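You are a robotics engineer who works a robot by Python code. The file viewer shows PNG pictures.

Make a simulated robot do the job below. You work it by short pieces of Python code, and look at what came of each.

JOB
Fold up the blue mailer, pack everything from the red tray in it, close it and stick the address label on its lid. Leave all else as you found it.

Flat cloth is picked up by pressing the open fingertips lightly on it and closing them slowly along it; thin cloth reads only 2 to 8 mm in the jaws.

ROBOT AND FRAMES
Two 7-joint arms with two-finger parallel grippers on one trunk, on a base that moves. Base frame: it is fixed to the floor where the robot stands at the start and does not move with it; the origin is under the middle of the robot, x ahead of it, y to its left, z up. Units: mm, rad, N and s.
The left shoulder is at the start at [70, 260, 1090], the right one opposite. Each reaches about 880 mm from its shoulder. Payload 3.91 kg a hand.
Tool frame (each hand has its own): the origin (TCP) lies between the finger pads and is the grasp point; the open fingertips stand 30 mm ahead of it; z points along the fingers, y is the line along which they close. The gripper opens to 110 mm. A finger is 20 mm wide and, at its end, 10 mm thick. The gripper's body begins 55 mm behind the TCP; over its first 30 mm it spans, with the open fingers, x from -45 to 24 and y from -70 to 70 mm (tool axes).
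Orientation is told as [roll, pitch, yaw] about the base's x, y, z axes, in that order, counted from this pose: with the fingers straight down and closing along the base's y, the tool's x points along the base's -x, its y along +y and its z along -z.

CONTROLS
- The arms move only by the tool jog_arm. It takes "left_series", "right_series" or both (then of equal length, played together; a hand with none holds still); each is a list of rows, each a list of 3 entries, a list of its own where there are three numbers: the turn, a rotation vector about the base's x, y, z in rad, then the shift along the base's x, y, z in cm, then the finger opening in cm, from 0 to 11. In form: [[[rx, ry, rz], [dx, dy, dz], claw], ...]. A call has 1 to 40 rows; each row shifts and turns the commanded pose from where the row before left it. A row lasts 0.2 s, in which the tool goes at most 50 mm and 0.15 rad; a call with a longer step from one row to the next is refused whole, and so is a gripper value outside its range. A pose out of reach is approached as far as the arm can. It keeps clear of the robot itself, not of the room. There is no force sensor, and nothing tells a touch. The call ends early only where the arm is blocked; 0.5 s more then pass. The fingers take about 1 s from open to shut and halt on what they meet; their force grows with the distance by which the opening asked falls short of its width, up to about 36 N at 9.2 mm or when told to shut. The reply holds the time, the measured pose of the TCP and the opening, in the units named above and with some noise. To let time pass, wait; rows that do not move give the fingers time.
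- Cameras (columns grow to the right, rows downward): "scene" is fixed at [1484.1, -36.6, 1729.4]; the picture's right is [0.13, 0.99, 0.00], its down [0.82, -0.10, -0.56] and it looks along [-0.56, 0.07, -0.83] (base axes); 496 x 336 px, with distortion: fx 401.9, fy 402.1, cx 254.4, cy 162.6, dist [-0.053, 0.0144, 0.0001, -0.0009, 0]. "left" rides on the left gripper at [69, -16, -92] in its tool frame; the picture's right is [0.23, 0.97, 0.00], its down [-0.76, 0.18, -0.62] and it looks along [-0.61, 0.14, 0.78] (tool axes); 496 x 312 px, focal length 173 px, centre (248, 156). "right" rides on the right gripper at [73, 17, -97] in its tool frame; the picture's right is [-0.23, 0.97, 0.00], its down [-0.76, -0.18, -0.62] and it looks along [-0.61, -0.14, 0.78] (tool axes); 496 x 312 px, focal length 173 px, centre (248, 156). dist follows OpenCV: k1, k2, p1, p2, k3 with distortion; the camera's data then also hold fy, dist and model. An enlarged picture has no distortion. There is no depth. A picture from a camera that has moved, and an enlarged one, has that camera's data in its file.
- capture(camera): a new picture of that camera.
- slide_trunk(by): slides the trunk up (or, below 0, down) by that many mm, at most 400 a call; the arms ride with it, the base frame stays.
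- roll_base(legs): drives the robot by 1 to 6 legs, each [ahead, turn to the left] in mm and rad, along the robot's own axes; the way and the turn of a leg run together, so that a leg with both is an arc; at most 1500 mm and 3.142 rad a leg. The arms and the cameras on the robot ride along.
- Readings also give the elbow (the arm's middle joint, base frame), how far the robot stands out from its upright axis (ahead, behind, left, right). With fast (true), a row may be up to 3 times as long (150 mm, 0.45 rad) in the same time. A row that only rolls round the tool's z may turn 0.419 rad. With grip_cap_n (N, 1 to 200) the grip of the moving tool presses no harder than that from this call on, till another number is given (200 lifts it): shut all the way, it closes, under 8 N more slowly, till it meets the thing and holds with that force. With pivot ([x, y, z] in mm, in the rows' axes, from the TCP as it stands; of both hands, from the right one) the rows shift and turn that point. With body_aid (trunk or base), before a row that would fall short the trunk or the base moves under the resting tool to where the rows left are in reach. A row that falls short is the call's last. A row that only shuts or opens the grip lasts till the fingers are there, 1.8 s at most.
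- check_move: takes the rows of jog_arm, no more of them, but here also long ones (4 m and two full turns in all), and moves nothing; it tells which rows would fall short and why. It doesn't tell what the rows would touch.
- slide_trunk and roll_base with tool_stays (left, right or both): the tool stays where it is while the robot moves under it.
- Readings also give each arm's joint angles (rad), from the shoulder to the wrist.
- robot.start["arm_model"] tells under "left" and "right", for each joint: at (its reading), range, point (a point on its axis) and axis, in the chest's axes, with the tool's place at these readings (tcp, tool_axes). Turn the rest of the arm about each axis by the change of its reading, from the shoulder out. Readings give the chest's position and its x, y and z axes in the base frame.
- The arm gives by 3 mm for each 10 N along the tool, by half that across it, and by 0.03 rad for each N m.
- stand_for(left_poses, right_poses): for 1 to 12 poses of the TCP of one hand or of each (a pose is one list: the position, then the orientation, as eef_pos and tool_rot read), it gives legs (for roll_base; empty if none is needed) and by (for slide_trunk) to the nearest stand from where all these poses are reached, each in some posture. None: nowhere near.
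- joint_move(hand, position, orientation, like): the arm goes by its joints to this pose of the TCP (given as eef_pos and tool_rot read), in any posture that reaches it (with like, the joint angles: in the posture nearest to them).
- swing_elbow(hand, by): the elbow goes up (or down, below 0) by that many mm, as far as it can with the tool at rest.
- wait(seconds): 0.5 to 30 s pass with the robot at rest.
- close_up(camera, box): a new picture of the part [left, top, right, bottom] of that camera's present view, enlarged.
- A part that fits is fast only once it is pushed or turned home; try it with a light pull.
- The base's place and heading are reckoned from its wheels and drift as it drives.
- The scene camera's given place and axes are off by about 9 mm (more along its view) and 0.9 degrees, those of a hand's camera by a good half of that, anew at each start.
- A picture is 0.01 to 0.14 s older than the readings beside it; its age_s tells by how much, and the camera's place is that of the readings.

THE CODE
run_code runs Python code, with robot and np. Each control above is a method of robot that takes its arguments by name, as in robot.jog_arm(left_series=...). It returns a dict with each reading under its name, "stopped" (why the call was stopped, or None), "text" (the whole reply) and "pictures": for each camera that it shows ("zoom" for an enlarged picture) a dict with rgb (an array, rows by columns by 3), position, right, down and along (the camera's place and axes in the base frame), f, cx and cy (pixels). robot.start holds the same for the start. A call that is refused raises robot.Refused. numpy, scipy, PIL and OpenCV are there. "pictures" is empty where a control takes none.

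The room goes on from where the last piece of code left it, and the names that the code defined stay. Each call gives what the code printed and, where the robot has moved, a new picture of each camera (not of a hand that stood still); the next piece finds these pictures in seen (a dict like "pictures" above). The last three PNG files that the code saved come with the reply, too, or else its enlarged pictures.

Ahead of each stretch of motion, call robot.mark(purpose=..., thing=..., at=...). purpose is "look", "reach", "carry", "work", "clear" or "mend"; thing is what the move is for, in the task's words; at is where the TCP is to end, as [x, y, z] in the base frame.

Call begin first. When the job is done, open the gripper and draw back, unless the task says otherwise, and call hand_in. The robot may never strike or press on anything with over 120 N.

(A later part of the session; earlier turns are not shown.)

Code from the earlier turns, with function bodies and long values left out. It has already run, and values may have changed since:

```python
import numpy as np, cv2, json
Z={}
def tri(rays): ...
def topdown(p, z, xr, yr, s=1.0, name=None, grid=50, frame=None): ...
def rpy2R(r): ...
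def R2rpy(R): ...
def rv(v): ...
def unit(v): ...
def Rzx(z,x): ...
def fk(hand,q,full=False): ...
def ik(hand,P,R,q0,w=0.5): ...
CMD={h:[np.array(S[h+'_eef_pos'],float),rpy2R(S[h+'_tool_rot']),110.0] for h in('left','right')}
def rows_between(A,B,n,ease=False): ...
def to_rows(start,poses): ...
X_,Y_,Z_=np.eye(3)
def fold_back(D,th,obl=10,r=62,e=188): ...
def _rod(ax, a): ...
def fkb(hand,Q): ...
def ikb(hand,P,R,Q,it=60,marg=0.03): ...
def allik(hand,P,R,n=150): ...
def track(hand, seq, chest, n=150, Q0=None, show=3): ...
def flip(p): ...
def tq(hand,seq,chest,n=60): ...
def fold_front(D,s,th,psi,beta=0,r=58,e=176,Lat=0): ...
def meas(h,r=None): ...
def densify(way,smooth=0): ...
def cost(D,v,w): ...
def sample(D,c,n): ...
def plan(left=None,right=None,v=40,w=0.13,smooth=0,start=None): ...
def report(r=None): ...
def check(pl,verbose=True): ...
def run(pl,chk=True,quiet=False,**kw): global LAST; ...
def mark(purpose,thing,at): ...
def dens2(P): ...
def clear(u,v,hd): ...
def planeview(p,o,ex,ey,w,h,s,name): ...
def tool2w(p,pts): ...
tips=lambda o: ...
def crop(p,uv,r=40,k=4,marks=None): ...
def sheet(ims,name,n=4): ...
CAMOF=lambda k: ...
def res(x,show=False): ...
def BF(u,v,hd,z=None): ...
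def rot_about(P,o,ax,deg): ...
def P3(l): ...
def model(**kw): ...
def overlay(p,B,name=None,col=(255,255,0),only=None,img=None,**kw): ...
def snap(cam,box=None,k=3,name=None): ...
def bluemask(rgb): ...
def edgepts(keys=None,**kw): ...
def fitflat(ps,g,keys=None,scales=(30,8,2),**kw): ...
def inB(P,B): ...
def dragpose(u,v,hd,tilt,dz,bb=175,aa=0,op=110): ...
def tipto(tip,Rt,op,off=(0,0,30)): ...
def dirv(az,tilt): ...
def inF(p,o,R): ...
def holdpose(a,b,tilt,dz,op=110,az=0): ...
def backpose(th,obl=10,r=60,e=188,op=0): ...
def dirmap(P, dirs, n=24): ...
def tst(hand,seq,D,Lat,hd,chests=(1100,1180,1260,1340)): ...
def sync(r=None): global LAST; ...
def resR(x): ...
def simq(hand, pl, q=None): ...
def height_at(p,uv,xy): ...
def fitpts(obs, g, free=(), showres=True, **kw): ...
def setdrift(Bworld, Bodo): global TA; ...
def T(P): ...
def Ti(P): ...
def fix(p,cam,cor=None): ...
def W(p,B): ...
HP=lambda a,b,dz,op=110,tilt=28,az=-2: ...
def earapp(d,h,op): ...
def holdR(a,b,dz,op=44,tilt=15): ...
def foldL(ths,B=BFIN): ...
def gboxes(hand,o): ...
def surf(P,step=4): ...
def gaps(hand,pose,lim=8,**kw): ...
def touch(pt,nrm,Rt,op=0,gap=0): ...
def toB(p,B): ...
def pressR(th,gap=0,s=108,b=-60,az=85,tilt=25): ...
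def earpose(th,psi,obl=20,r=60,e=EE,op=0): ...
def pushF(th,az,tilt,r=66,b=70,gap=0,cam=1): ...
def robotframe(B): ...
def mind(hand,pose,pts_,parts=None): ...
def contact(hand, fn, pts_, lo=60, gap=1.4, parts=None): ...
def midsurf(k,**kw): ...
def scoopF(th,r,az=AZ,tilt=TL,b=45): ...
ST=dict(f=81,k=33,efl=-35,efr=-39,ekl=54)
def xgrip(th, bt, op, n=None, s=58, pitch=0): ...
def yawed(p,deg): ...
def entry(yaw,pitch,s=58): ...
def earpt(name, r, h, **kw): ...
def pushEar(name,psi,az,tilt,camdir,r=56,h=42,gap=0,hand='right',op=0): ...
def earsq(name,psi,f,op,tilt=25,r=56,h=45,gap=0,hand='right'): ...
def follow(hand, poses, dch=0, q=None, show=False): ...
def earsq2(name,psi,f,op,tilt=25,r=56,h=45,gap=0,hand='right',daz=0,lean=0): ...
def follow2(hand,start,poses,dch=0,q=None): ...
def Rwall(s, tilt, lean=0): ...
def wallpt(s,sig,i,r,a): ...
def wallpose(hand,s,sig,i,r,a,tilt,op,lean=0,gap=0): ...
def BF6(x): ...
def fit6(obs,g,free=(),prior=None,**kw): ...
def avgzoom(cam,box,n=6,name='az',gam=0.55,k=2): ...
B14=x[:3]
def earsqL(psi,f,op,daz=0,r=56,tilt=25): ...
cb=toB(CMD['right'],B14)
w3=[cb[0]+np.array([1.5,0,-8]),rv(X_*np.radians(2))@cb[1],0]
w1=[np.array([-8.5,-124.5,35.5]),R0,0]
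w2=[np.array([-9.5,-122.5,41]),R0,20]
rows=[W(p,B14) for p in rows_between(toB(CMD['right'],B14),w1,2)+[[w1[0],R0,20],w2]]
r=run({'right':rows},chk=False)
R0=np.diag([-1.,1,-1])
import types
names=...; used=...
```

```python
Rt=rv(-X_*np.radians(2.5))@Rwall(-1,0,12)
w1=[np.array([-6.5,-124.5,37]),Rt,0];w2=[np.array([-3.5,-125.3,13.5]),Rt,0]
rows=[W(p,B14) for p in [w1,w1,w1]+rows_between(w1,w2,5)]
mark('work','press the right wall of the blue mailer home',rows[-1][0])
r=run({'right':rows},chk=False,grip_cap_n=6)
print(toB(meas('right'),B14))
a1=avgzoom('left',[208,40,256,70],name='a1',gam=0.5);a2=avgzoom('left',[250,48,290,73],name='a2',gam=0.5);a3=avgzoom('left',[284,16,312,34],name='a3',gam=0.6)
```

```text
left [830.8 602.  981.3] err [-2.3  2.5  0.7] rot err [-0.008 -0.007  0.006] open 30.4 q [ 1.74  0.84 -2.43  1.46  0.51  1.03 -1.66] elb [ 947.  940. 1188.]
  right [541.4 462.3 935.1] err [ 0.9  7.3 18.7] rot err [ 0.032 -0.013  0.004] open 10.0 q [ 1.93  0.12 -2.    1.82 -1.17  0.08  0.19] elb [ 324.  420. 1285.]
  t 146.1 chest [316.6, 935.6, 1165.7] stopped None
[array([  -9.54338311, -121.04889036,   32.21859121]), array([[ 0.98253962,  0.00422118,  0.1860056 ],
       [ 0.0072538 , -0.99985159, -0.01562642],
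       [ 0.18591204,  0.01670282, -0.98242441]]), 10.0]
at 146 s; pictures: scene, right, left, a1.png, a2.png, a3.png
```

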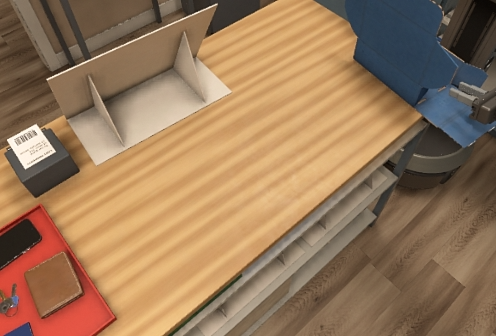

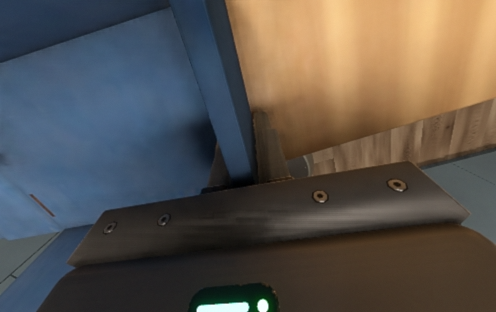

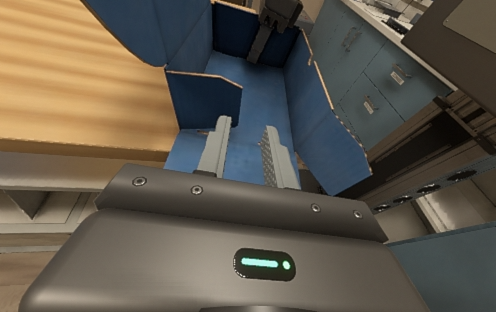

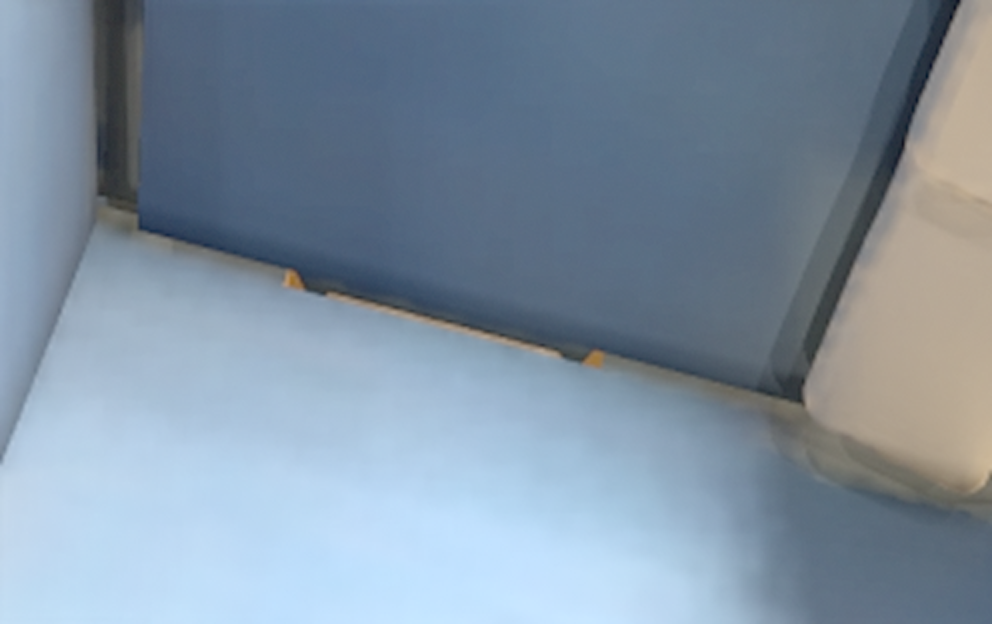

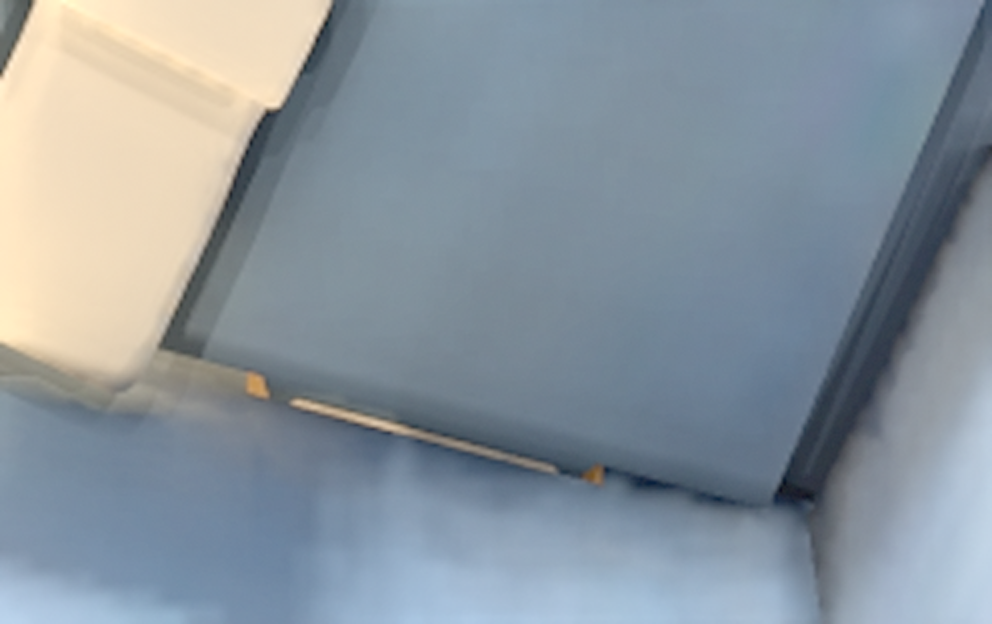

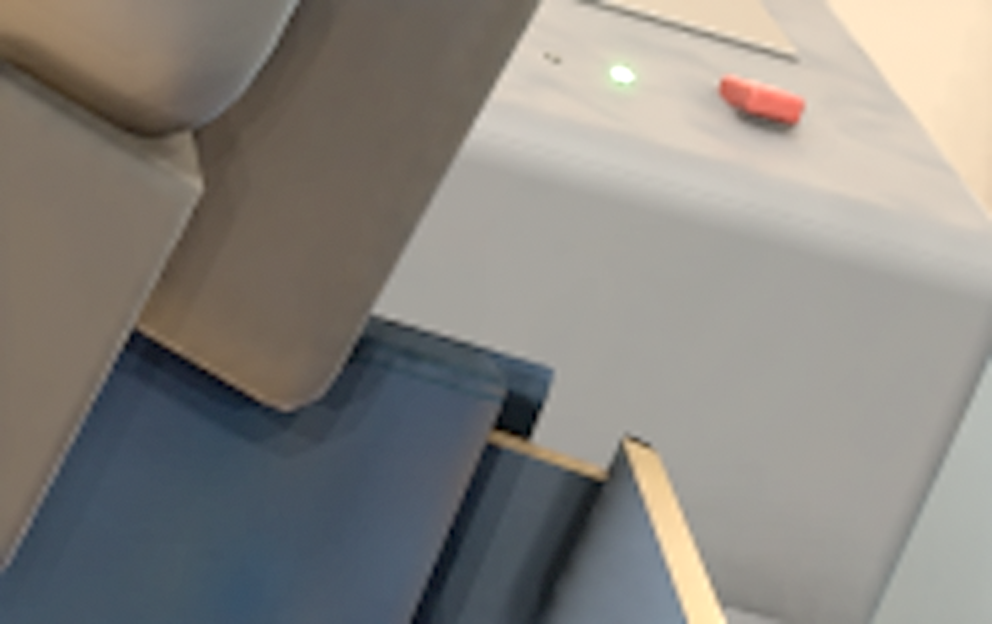

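```python
w1=[np.array([-7.5,-124.5,30.5]),Rwall(-1,0,12),0]
rows=[W(p,B14) for p in rows_between(toB(CMD['right'],B14),w1,3)]
mark('work','hold the blue mailer by its right wall',rows[-1][0])
r=run({'right':rows},chk=False,grip_cap_n=20)
lz=snap('left',[100,0,400,240],3,'lz')
```

```text
left [833.5 600.6 978.5] err [ 0.4  1.1 -2.1] rot err [-0.004 -0.006  0.005] open 30.4 q [ 1.74  0.84 -2.43  1.46  0.51  1.03 -1.66] elb [ 944.  938. 1190.]
  right [539.6 460.1 937.1] err [0.3 1.2 3.7] rot err [ 0.005  0.005 -0.002] open 9.4 q [ 1.94  0.13 -2.01  1.86 -1.15  0.05  0.22] elb [ 323.  416. 1291.]
  t 147.2 chest [320.1, 930.1, 1167.8] stopped None
at 147 s; pictures: scene, lz.png
```

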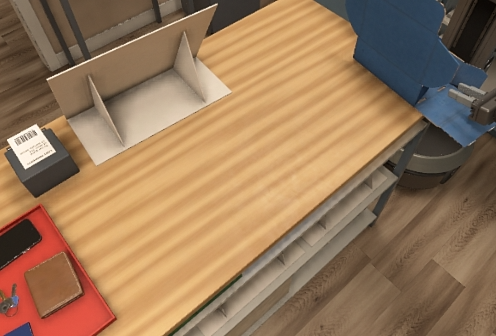

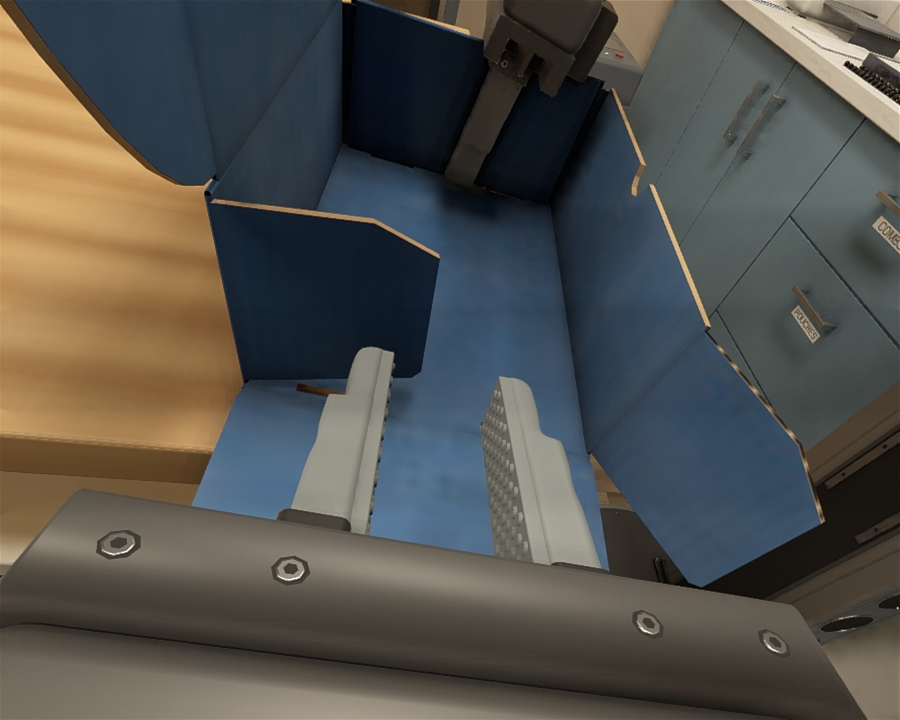

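```python
obs=[(lz,(81,123),(244,383)),(lz,(-81,123),(589,452)),(lz,(81,-117),(342,146)),(lz,(-81,-117),(552,204)),(lz,('front',2),(708,326)),(lz,('front',6),(614,91)),(lz,('front',3),(652,186)),
(lz,('efl',3),(823,521)),(lz,('efl',2),(703,587)),(lz,('efl',1),(689,582)),(lz,('ekl',3),(439,259)),(lz,('ekl',4),(375,220)),(lz,('ekl',5),(213,201)),(lz,('ekl',1),(413,377)),(lz,(60,119.5),(298,387))]
x=fitpts(obs,B14,free=('f','k','efl','ekl'),**{**ST,'ekl':100});B15=x[:3];ST.update(zip(('f','k','efl','ekl'),x[3:]))
overlay(lz,BF(*B15),'lz_o',**ST)
EL=[(ST['efl'],84,8,-12,52),(0,84,14,-7,54),(30,84,40,-3,56),(60,85,66,0,56),(90,85,82,0,56),(115,85,74,0,56),(135,85,54,0,56),(152,85,34,0,56),(168,85,16,0,56)]
el=[earsqL(*e) for e in EL]
over=[[el[0][0]+np.array([55,6,68]),Rzx(dirv(-96,42),-Y_),12],[el[0][0]+np.array([-10,4,68]),el[0][1],8],[el[0][0]+np.array([-10,4,8]),el[0][1],8]]
for p in densify([toB(CMD['left'],B15)]+over,smooth=16)[::10]: print((p[0]+p[1][:,2]*30).round(0),gaps('left',p,10,**ST))
pl1=plan(left=[W(p,B15) for p in over],v=36,smooth=16)
pl2=plan(left=[W(p,B15) for p in el],v=22,start={'left':pl1['left'][-1]})
check({'left':pl1['left']+pl2['left']})
```

```text
fit [817.6  75.4 -97.3  82.8  85.7 -36.3 103.5] {'f': np.float64(82.8), 'k': np.float64(85.7), 'efl': np.float64(-36.3), 'ekl': np.float64(103.5)} res [ 5.  1. -2.  1.  1.  6.  2.  6.  1. -2.  1. -3.  1. -3.  0.  0. -2. -2.
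 -2. -2. -1. -1. -2.  4. -0.  2. -4. -0.  0.  2.]
[  7. 173.  70.] 
[ -9. 169.  77.] 
[-26. 164.  83.] 
[-42. 160.  90.] 
[-59. 156.  97.] 
[-75. 153. 104.] 
[-92. 151. 109.] 
[-110.  151.  109.] 
[-127.  153.  108.] 
[-144.  154.  107.] 
[-154.  155.   98.] 
[-156.  155.   80.] 
[-156.  155.   60.] 
check(22 rows): every row is in reach
at 147 s; pictures: scene, lz_o.png
```

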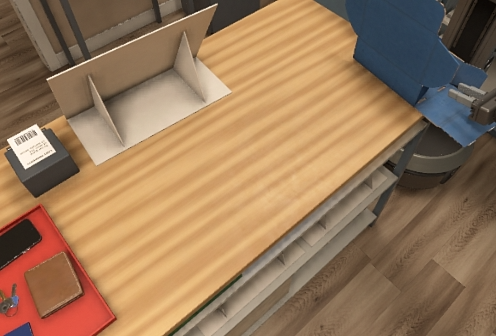

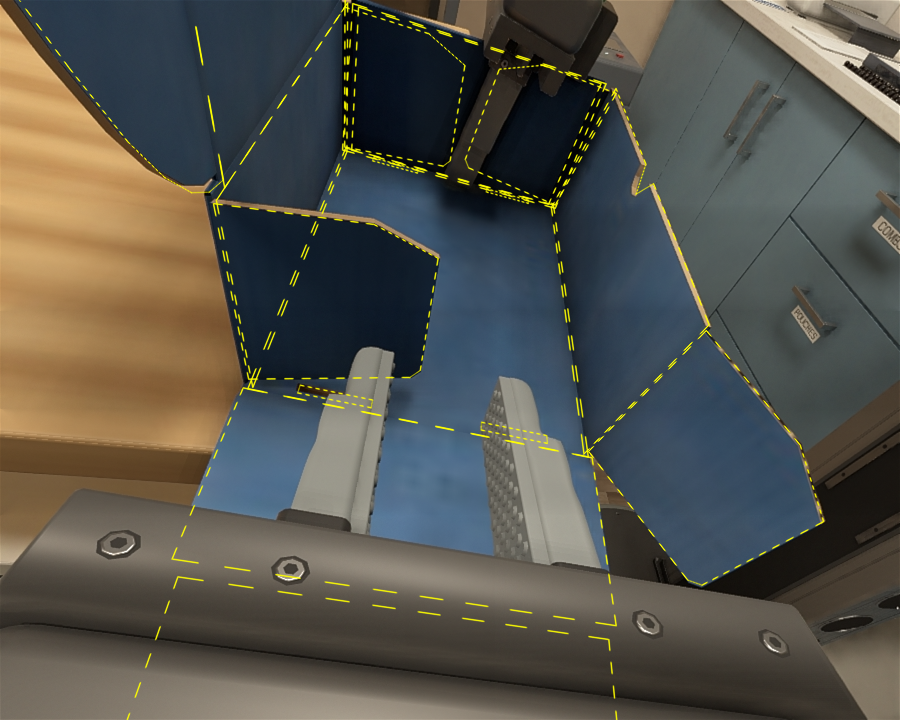

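```python
mark('reach','front left ear of the blue mailer',pl1['left'][-1][0])
run(pl1,quiet=True)
mark('work','fold the front left ear of the blue mailer in',pl2['left'][-1][0])
run(pl2)
lz=snap('left',[0,0,496,312],2,'lz');overlay(lz,BF(*B15),'lz_o',**{**ST,'efl':168,'f':85});None
```

```text
left [687.4 618.  974.7] err [ 0.6 -0.9 -0.5] rot err [-0.007 -0.003 -0.001] open 33.1 q [ 2.02  0.61 -2.05  2.08 -0.76  0.29 -1.7 ] elb [ 905.  871. 1287.]
  right [540.9 460.1 936.2] err [1.6 1.2 2.8] rot err [ 0.01   0.002 -0.002] open 9.3 q [ 1.95  0.14 -2.    1.86 -1.15  0.06  0.22] elb [ 319.  416. 1291.]
  t 153.0 chest [320.0, 930.5, 1160.3] stopped None
at 153 s; pictures: scene, left, lz.png, lz_o.png
```

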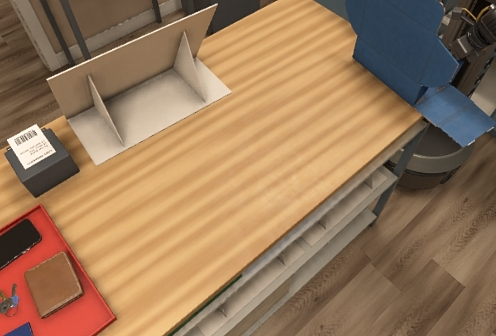

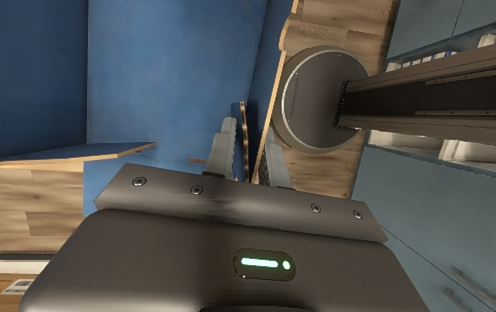

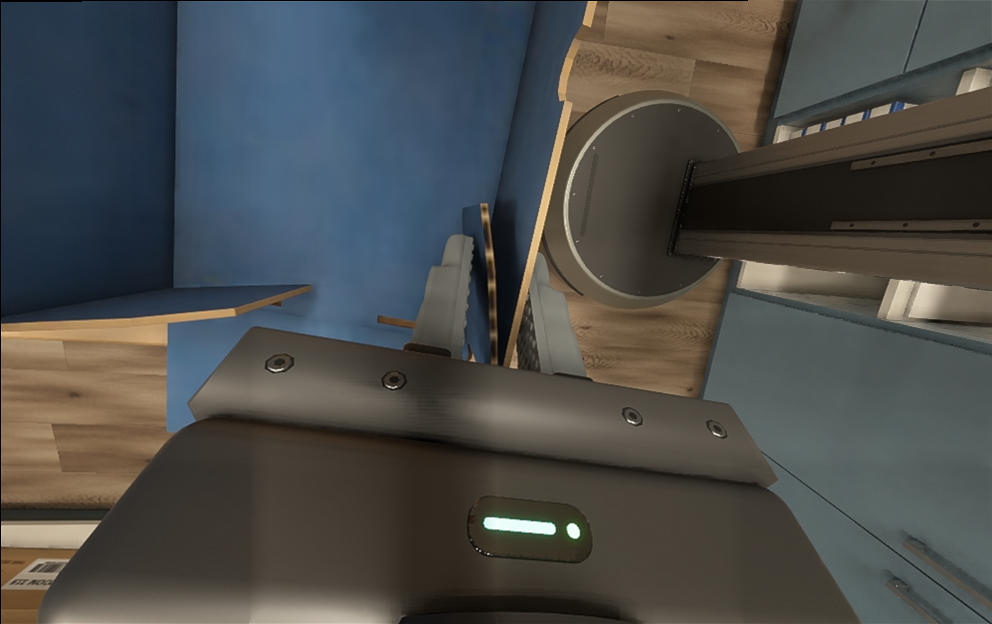

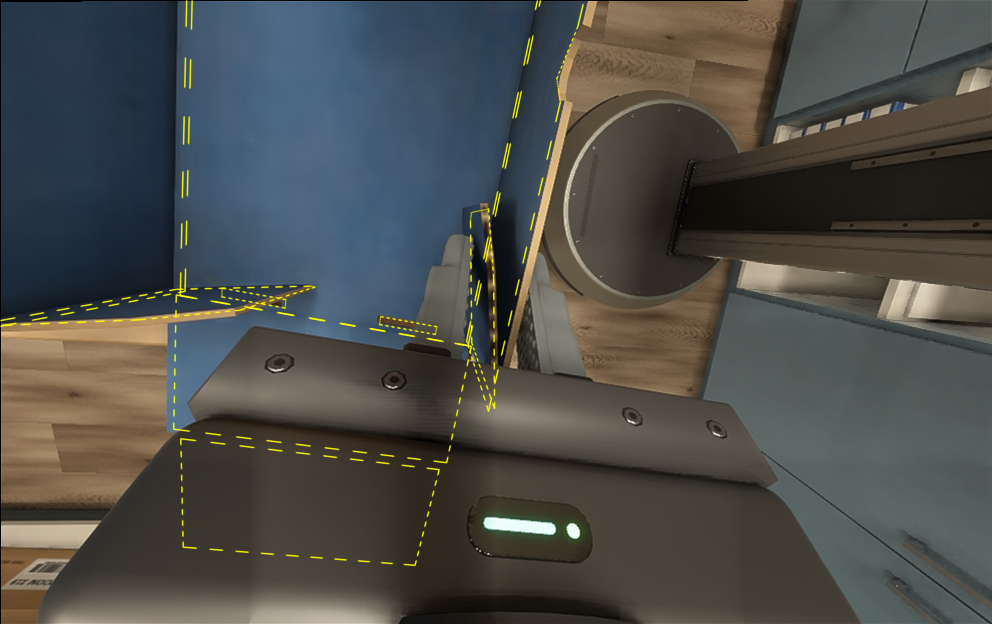

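```python
ST.update(efl=86,f=83)
WSL=[(10,4,58,-8,55,0,0),(20,8,58,-8,55,0,0),(35,16,56,-8,55,0,2),(50,25,54,-8,55,0,4),(65,35,52,-8,52,0,6),(78,46,52,-6,40,8,8),(88,58,52,-4,20,34,10),(90,76,52,-2,4,60,12),(90,95,52,0,0,66,12),(90,115,56,0,0,64,12),(90,132,64,0,0,59,12),(90,145,70,0,0,50,12)]
wl=[wallpose('left',1,*w) for w in WSL]
for w,p in zip(WSL,wl): print(w[:2],'tip',(p[0]+p[1][:,2]*30).round(0),'outer pad b',(p[0]+p[1]@np.array([0,-p[2]/2,30]))[1].round(0),gaps('left',p,6,**{**ST,'sl':w[0],'il':w[1]}))
P0=tipto((-8,318,-8),Rwall(1,55),0);P1=tipto((-8,284,-28),Rwall(1,55),0)
back=[el[7],el[6],el[5],el[4],[el[4][0]+np.array([3,24,2]),el[4][1],70]]
look=tipto((-10,326,22),Rwall(1,55),0)
mid=rows_between(back[-1],look,2)[0];mid[0]=mid[0]+Z_*10
for p in densify([back[-1],mid,look],16)[::16]: print((p[0]+p[1][:,2]*30).round(0),gaps('left',p,15,**ST))
print(follow2('left',CMD['left'],[W(p,B15) for p in back+[mid,look,P0,P1]+wl]))
pl1=plan(left=[W(p,B15) for p in back],v=30)
pl2=plan(left=[W(p,B15) for p in [mid,look,P0,P1]],v=36,w=0.14,smooth=12,start={'left':pl1['left'][-1]})
pl3=plan(left=[W(p,B15) for p in wl[:8]],v=26,w=0.12,start={'left':pl2['left'][-1]})
pl4=plan(left=[W(p,B15) for p in wl[8:]],v=14,start={'left':pl3['left'][-1]})
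check({'left':pl1['left']+pl2['left']+pl3['left']+pl4['left']})
```

```text
(10, 4) tip [ -8. 278.   7.] outer pad b 278.0 fin+/il 1
(20, 8) tip [ -8. 269.  43.] outer pad b 269.0 tip+/il 5, fin+/il 1
(35, 16) tip [ -8. 240.  87.] outer pad b 240.0 tip+/il 1, fin+/il 4
(50, 25) tip [ -8. 203. 115.] outer pad b 203.0 tip+/il 1
(65, 35) tip [ -8. 158. 128.] outer pad b 158.0 tip+/il 1, tip-/il 6
(78, 46) tip [ -5. 121. 125.] outer pad b 124.0 tip+/il 2, tip-/il 6
(88, 58) tip [ -3. 104. 111.] outer pad b 120.0 tip+/il 2
(90, 76) tip [ -1. 107. 100.] outer pad b 137.0 tip+/il 1
(90, 95) tip [  0. 107.  84.] outer pad b 140.0 tip+/il 1
(90, 115) tip [  0. 105.  65.] outer pad b 137.0 tip+/il 1
(90, 132) tip [  0. 104.  45.] outer pad b 134.0 tip+/il 1
(90, 145) tip [  0. 106.  30.] outer pad b 131.0 tip-/efl 4, fin-/efl 4, tip+/il 1
[-72. 157.  50.] 
[-67. 174.  49.] 
[-62. 190.  48.] 
[-57. 206.  47.] 
[-51. 223.  46.] 
[-45. 239.  45.] 
[-39. 255.  42.] 
[-33. 272.  37.] 
[-26. 288.  32.] 
[-19. 305.  28.] 
[-12. 322.  23.] 
(np.float64(0.0), np.float64(0.15), np.int64(5), array([ 1.91,  0.39, -1.88,  1.88, -1.27,  0.04, -0.17]), array([ 861.,  792., 1274.]))
check(44 rows): every row is in reach
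at 153 s; pictures: scene
```

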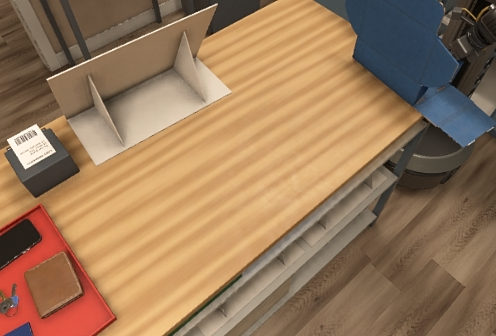

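```python
look=tipto((-10,328,14),Rwall(1,55),0)
pl2=plan(left=[W(p,B15) for p in [mid,look]],v=38,w=0.14,smooth=16,start={'left':pl1['left'][-1]})
pl={'left':pl1['left']+pl2['left']}
mark('reach','left side wall of the blue mailer',pl['left'][-1][0])
run(pl,grip_cap_n=200)
lz=snap('left',[200,0,496,200],3,'lz');overlay(lz,BF(*B15),'lz_o',**ST);None
```

```text
left [956.8 685.6 933.8] err [-0.7  0.  -0.3] rot err [-0.002 -0.01   0.002] open 0.0 q [ 1.71  0.94 -2.07  1.16 -0.92  1.16 -1.19] elb [ 952.  970. 1178.]
  right [540.8 460.1 936.2] err [1.5 1.2 2.8] rot err [ 0.01   0.002 -0.002] open 9.3 q [ 1.95  0.14 -2.    1.86 -1.15  0.06  0.22] elb [ 319.  416. 1291.]
  t 157.6 chest [320.0, 930.8, 1160.3] stopped None
at 158 s; pictures: scene, left, lz.png, lz_o.png
```

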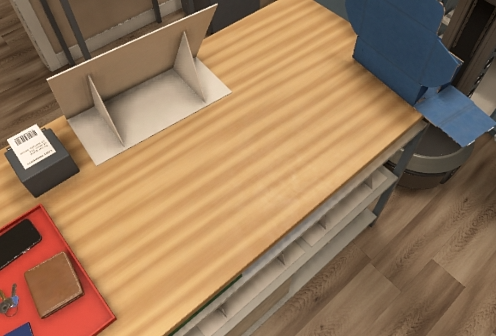

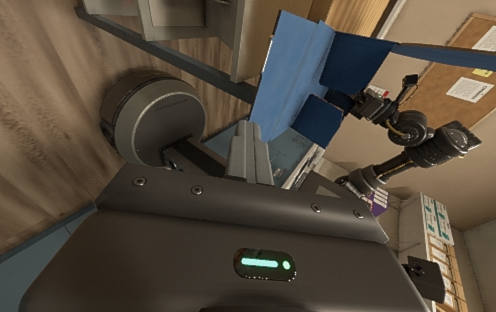

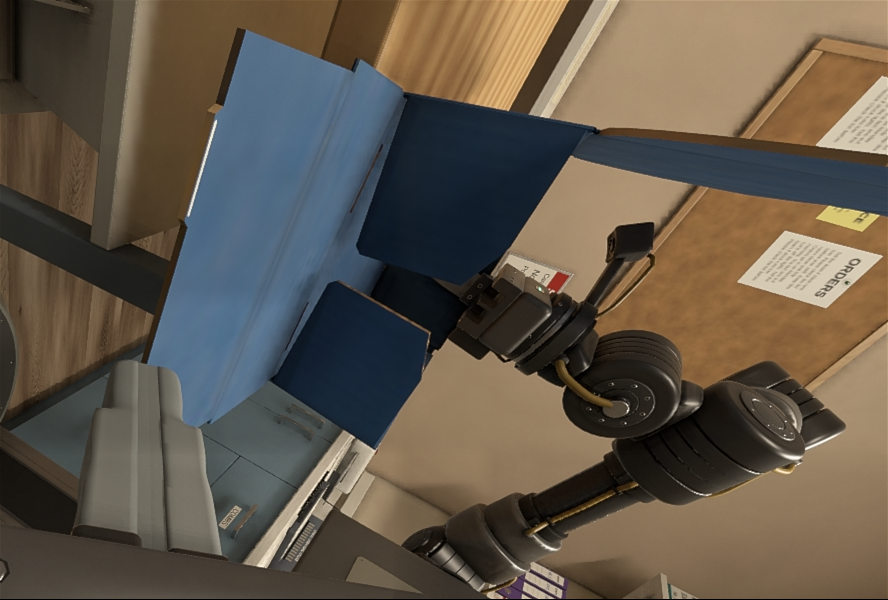

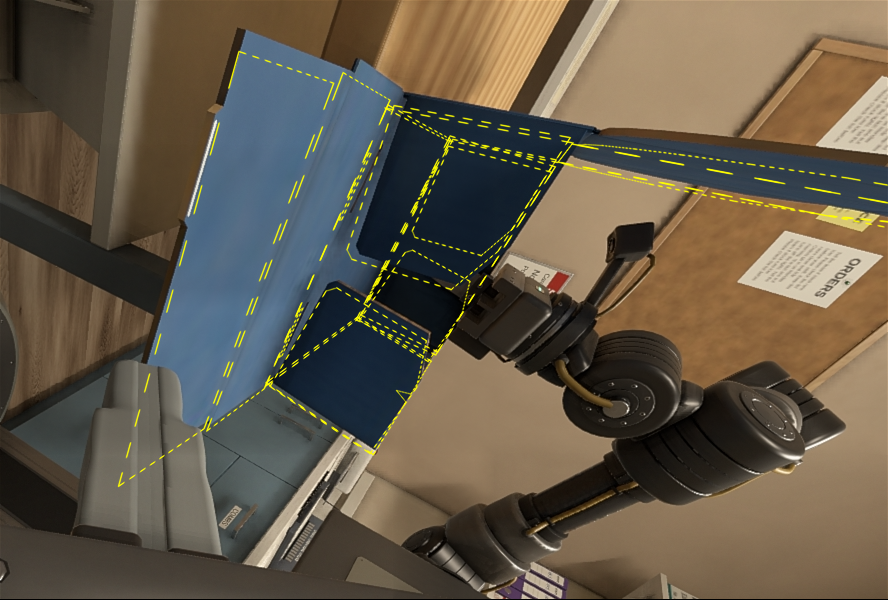

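```python
obs=[(lz,(83,125.5),(404,93)),(lz,(83,209.5),(362,60)),(lz,(76,296.5),(246,30)),(lz,(-83,125.5),(272,380)),(lz,(-83,209.5),(207,425)),(lz,(60,119.5),(381,146)),(lz,(26.5,119.5),(352,211)),(lz,(-26.5,119.5),(306,303)),(lz,(-60,119.5),(286,348)),
(lz,('efl',3),(430,333)),(lz,('efl',5),(375,449)),(lz,('efl',2),(338,281)),(lz,('efl',1),(329,283)),(lz,('ekl',1),(356,247)),(lz,('ekl',2),(360,254)),(lz,('ekl',3),(460,284)),(lz,('ekl',5),(588,129))]
x=fit6(obs,B15,free=('f','k','efl','ekl'),**ST);X6=x
overlay(lz,BF6(x),'lz_o',**{**ST,**dict(zip(('f','k','efl','ekl'),x[6:]))})
o,R=BF6(x);m=meas('right');print('right TCP in box',((m[0]-o)@R).round(1));print((R.T@m[1]).round(3))
print(inB(o+R@np.array([0,296.5,0]),B15),inB(o+R@np.array([0,122,0]),B15))
```

```text
fit (u,v,hd,dz,pitch(front up),roll(left up)) [816.1  70.5 -97.1   5.7  -1.3  -1.3  84.7  85.   83.2 101.6] ('f', 'k', 'efl', 'ekl') res [ 0. -2. -6. -1.  2.  1. -4.  2.  1. -3.  1. -1. -2.  2.  2. -1. -0.  2.
  1.  1.  0. -1.  1. -1. -1.  1.  0. -2.  1.  1.  2.  3.  0.  1.]
right TCP in box [ -12.7 -120.9   25.2]
[[ 0.984 -0.011  0.176]
 [-0.016 -1.     0.023]
 [ 0.175 -0.025 -0.984]]
[  4.49623218 295.548358    -1.01715288] [  4.83997805 121.09351008   2.93732234]
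at 158 s; pictures: lz_o.png
```

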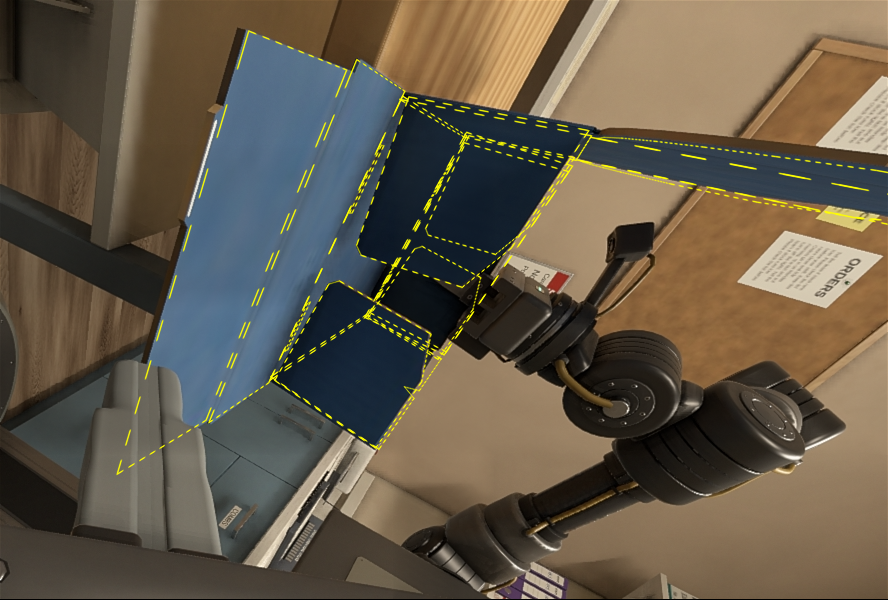

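```python
ST.update(efl=83,ekl=102)
P0=tipto((-8,318,-13),Rwall(1,55),0);P1=tipto((-8,284,-31),Rwall(1,55),0)
pl1=plan(left=[W(p,B15) for p in [P0,P1]],v=25,smooth=10)
pl3=plan(left=[W(p,B15) for p in wl[:8]],v=26,w=0.12,start={'left':pl1['left'][-1]})
pl={'left':pl1['left']+pl3['left']}
mark('work','raise the left side wall of the blue mailer',pl['left'][-1][0])
run(pl)
lz=snap('left',[0,0,496,312],2,'lz');overlay(lz,BF(*B15),'lz_o',**{**ST,'sl':90,'il':76,'efl':90});None
```

```text
left [ 743.4  567.3 1032.8] err [-0.3 -1.2  1.1] rot err [-0.004 -0.002 -0.004] open 59.7 q [ 2.08  0.44 -1.88  1.89 -1.22  0.22 -0.21] elb [ 860.  827. 1326.]
  right [540.5 459.7 936.1] err [1.2 0.8 2.7] rot err [ 0.015  0.005 -0.007] open 9.3 q [ 1.95  0.14 -2.    1.86 -1.15  0.07  0.22] elb [ 317.  416. 1287.]
  t 162.2 chest [318.3, 930.3, 1160.0] stopped None
at 162 s; pictures: scene, left, lz.png, lz_o.png
```

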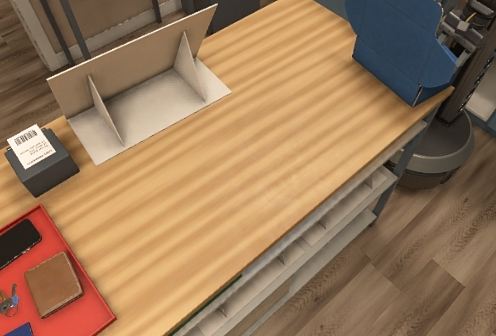

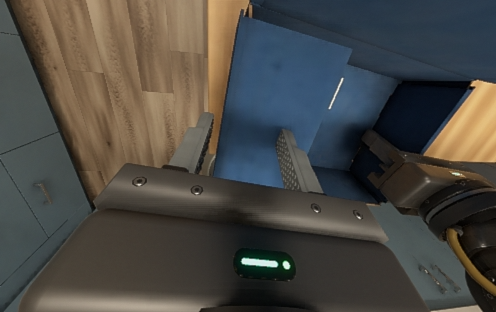

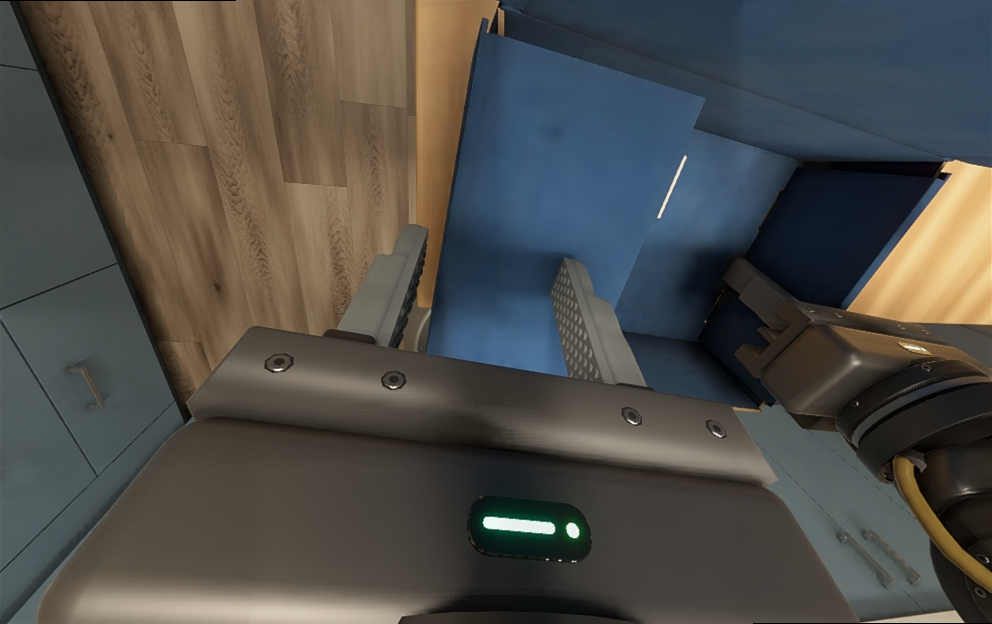

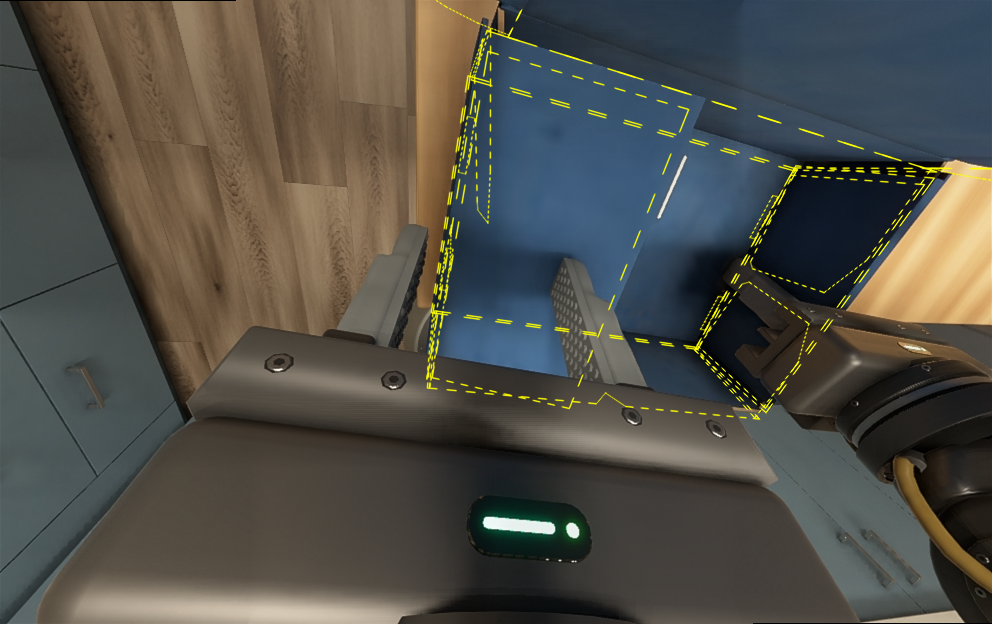

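```python
pl4=plan(left=[W(p,B15) for p in wl[8:]],v=14)
rows=pl4['left'];rows=[[p[0],p[1],min(p[2],rows[min(i+1,len(rows)-1)][2]) if i>1 else p[2]] for i,p in enumerate(rows)]
mark('work','roll the left side wall of the blue mailer over the ears',rows[-1][0])
run({'left':rows})
lz=snap('left',[0,0,496,312],2,'lz');overlay(lz,BF(*B15),'lz_o',**{**ST,'sl':90,'il':145,'efl':90,'ekl':92});None
```

```text
left [741.  564.2 961.4] err [-0.8 -1.6 -0.5] rot err [-0.001 -0.006  0.002] open 50.0 q [ 1.98  0.36 -1.99  1.89 -1.17  0.07 -0.15] elb [ 850.  790. 1292.]
  right [538.7 460.1 935.4] err [-0.6  1.2  2. ] rot err [ 0.015  0.005 -0.007] open 9.3 q [ 1.95  0.14 -2.    1.86 -1.15  0.07  0.22] elb [ 317.  416. 1287.]
  t 164.0 chest [320.1, 930.3, 1159.7] stopped None
at 164 s; pictures: scene, left, lz.png, lz_o.png
```

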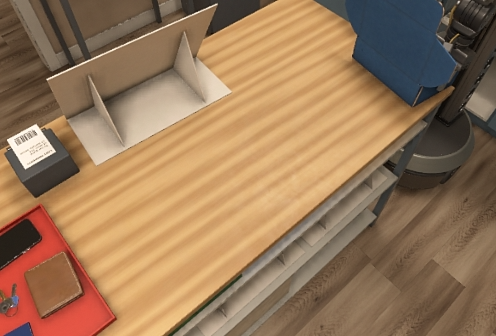

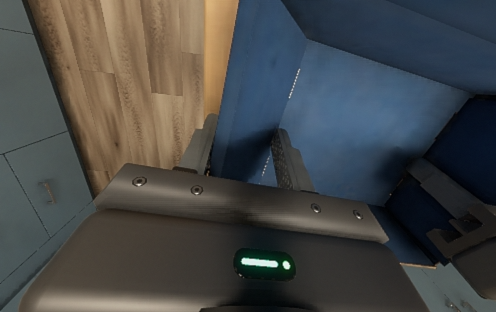

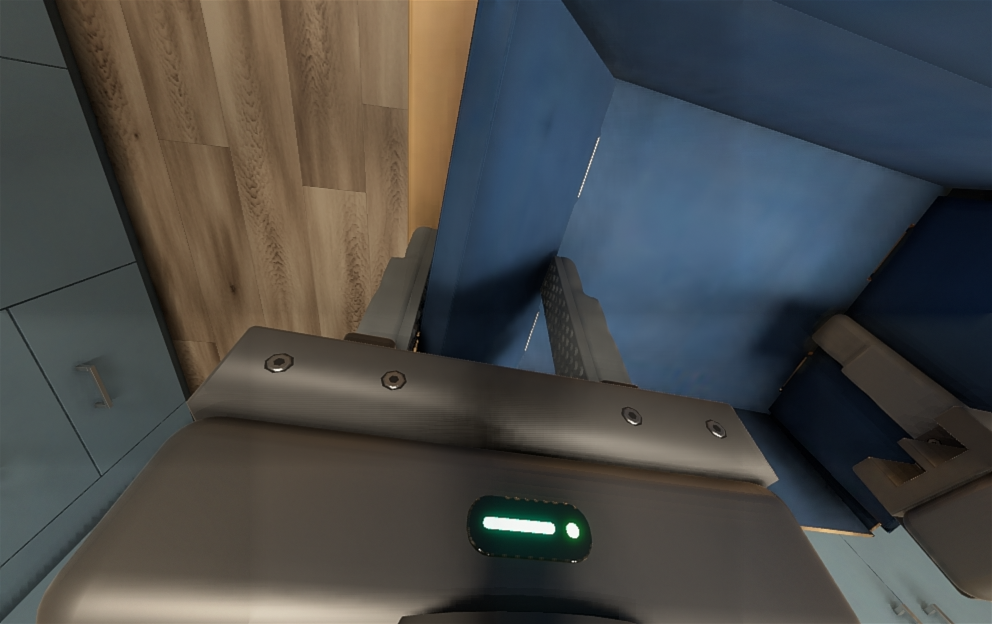

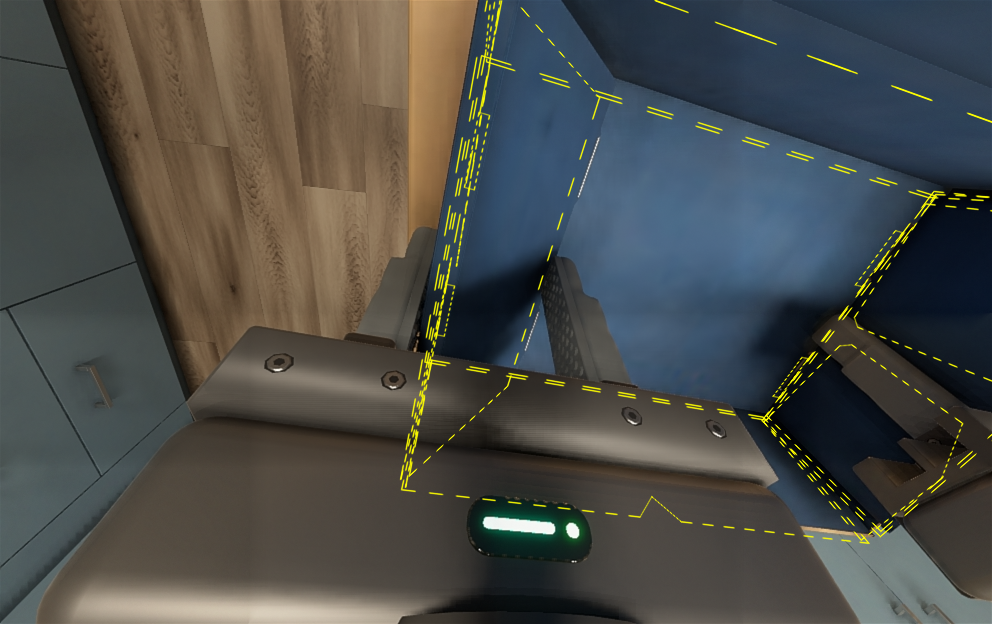

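```python
cb=toB(CMD['left'],B15);print(cb[0])
rows=[W([np.array([cb[0][0],b,cb[0][2]+dh]),cb[1],op],B15) for b,op,dh in [(106.5,38,0),(110,28,0),(115,18,0),(119,8,0),(121.5,0,0),(122.3,0,0),(122.3,0,0)]]
mark('work','press the inner left wall of the blue mailer out against the ears',rows[-1][0])
run({'left':rows},chk=False)
lz=snap('left',[120,0,496,240],2,'lz');pz=snap('right',[0,40,200,280],4,'rz')
```

```text
[ -6.23735072 105.85924835  59.04647133]
  left [755.6 573.1 963.1] err [-0.7 -0.4  1.2] rot err [ 0.001 -0.002 -0.006] open 8.5 q [ 1.98  0.4  -1.99  1.9  -1.17  0.07 -0.19] elb [ 862.  806. 1291.]
  right [538.6 460.2 935.7] err [-0.7  1.3  2.3] rot err [ 0.015  0.01  -0.006] open 9.3 q [ 1.95  0.14 -2.    1.85 -1.16  0.07  0.22] elb [ 317.  418. 1288.]
  t 166.1 chest [319.8, 930.1, 1159.7] stopped None
at 166 s; pictures: scene, left, lz.png, rz.png
```

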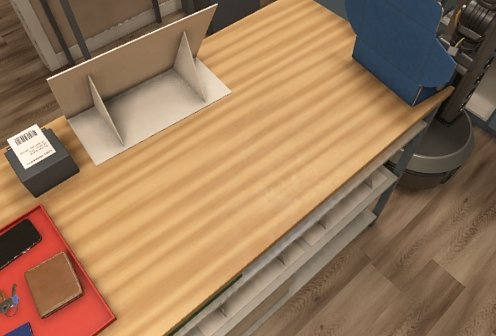

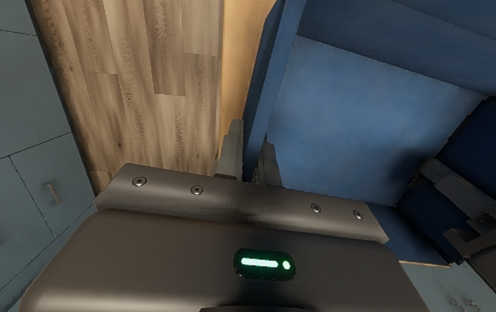

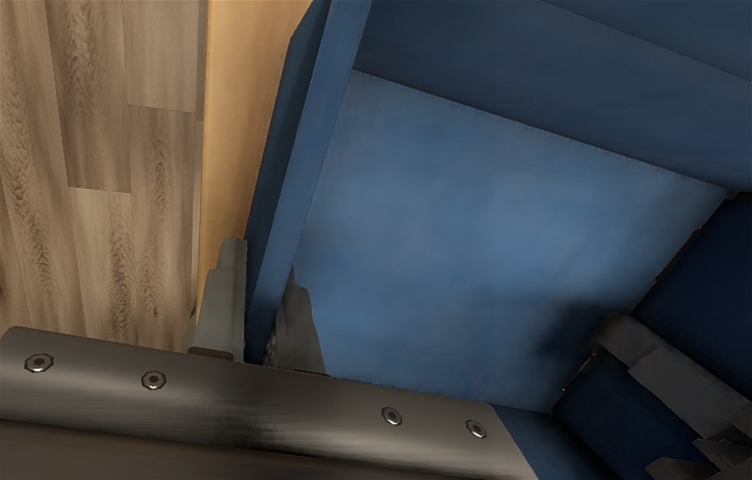

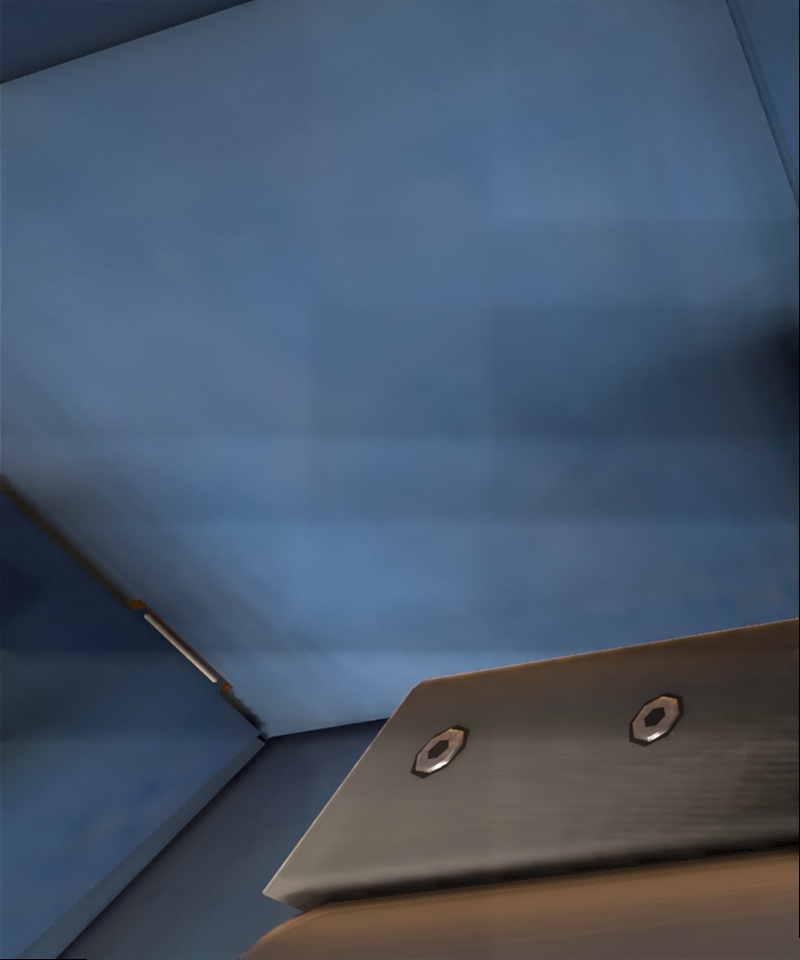

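```python
cb=toB(CMD['left'],B15);Rt=rv(X_*np.radians(2.5))@Rwall(1,0,12);print(Rt[:,2])
w1=[np.array([-5.5,122.6,31]),Rt,0];w2=[np.array([-2.5,123,13.5]),Rt,0]
rows=[W(p,B15) for p in [cb]+rows_between(cb,w1,4)+rows_between(w1,w2,5)]
mark('work','press the top of the left wall of the blue mailer down so its tabs click',rows[-1][0])
run({'left':rows},chk=False,grip_cap_n=6)
print(toB(meas('left'),B15))
a1=avgzoom('right',[20,180,80,235],name='a1',gam=0.5)
```

```text
[ 0.20791169  0.0426662  -0.97721662]
  left [755.7 571.3 935.2] err [-3.   0.7 18.8] rot err [ 0.006  0.021 -0.009] open 10.6 q [ 1.92  0.38 -2.01  1.86 -1.17  0.04 -0.22] elb [ 860.  790. 1274.]
  right [537.1 461.5 935.1] err [-2.2  2.6  1.7] rot err [ 0.027  0.013 -0.01 ] open 9.3 q [ 1.94  0.14 -2.    1.84 -1.15  0.09  0.21] elb [ 319.  419. 1289.]
  t 168.4 chest [317.5, 934.1, 1160.3] stopped None
[array([ -4.54989277, 120.72976586,  32.31859121]), array([[ 0.98112384, -0.00985338,  0.1931293 ],
       [-0.01515939, -0.99954659,  0.02601535],
       [ 0.19278539, -0.028452  , -0.98082836]]), 10.6]
at 168 s; pictures: scene, left, a1.png
```

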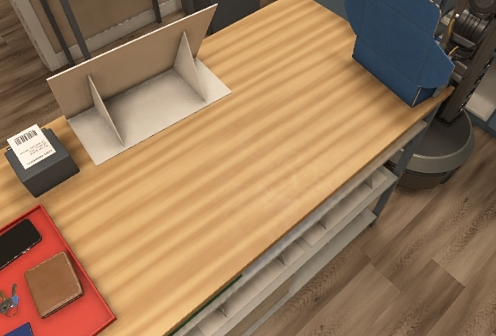

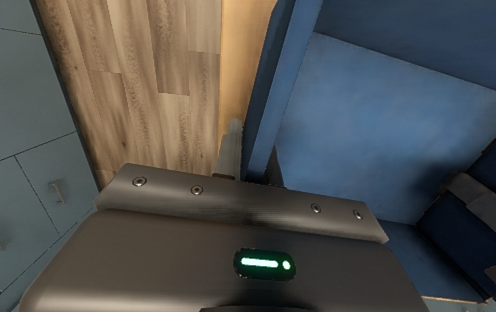

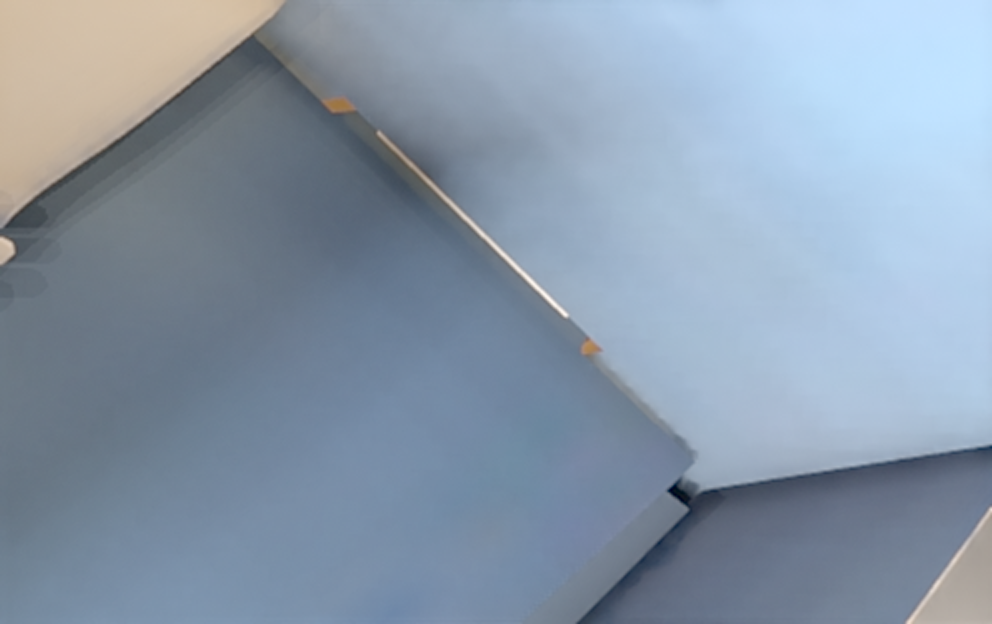

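```python
cl=toB(CMD['left'],B15);cr=toB(CMD['right'],B15);print(cr[0])
l1=[np.array([-5.0,122.0,33.5]),Rwall(1,0,12),0]
rowsL=[W(p,B15) for p in rows_between(cl,l1,3)]
mark('work','hold the blue mailer by its left wall',rowsL[-1][0])
run({'left':rowsL},chk=False,grip_cap_n=200,quiet=True)
r1=[cr[0]+np.array([0,0,4]),cr[1],24];r2=[cr[0]+np.array([-12,0,60]),cr[1],24];r3=[cr[0]+np.array([-25,-5,110]),Rwall(-1,14,14),24]
pl=plan(right=[W(p,B15) for p in [r2,r3]],v=36,start={'right':W(r1,B15)})
rows=[W(r1,B15),W(r1,B15)]+pl['right']
mark('clear','right wall of the blue mailer',rows[-1][0])
r=run({'right':rows},grip_cap_n=200);print([l for l in r['text'].split('\n') if l.startswith(('stands','robot','trunk'))])
pz=snap('right',[0,0,300,240],3,'rz');print(list(Z.keys()))
```

```text
[  -7.60844546 -123.10930939   30.5       ]
  left [757.8 570.9 935.4] err [ 1.2 -1.4 -1. ] rot err [0.008 0.001 0.002] open 9.0 q [ 1.94  0.39 -2.02  1.88 -1.15  0.03 -0.2 ] elb [ 864.  796. 1279.]
  right [ 524.2  480.4 1045.1] err [1.1 1.8 1.7] rot err [-0.001 -0.     0.001] open 24.5 q [ 2.12  0.36 -1.82  2.07 -1.09  0.12  0.25] elb [ 228.  409. 1345.]
  t 171.3 chest [320.5, 929.2, 1159.3] stopped None
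['trunk travel left (down, up): [-670.0, 270.0]', 'robot x, y, heading: [319.3, 928.8, -0.989]', 'stands out: [618.0, 284.0, 451.0, 431.0]']
['z_all', 'z_tray', 'z_left', 'm0', 'ml0', 'mt0', 'mg0', 'mr0', 'mfull', 'ml1', 'mr1', 'ml2', 'ms1', 'ms2', 'ml3', 'mr3', 'ms3', 'mr4', 'ml5', 'mr5', 'ms5', 'ml6', 'ml7', 'mr7', 'zz', 'sc', 'rc', 'rz', 'lz', 'l2']
at 171 s; pictures: scene, right, rz.png
```

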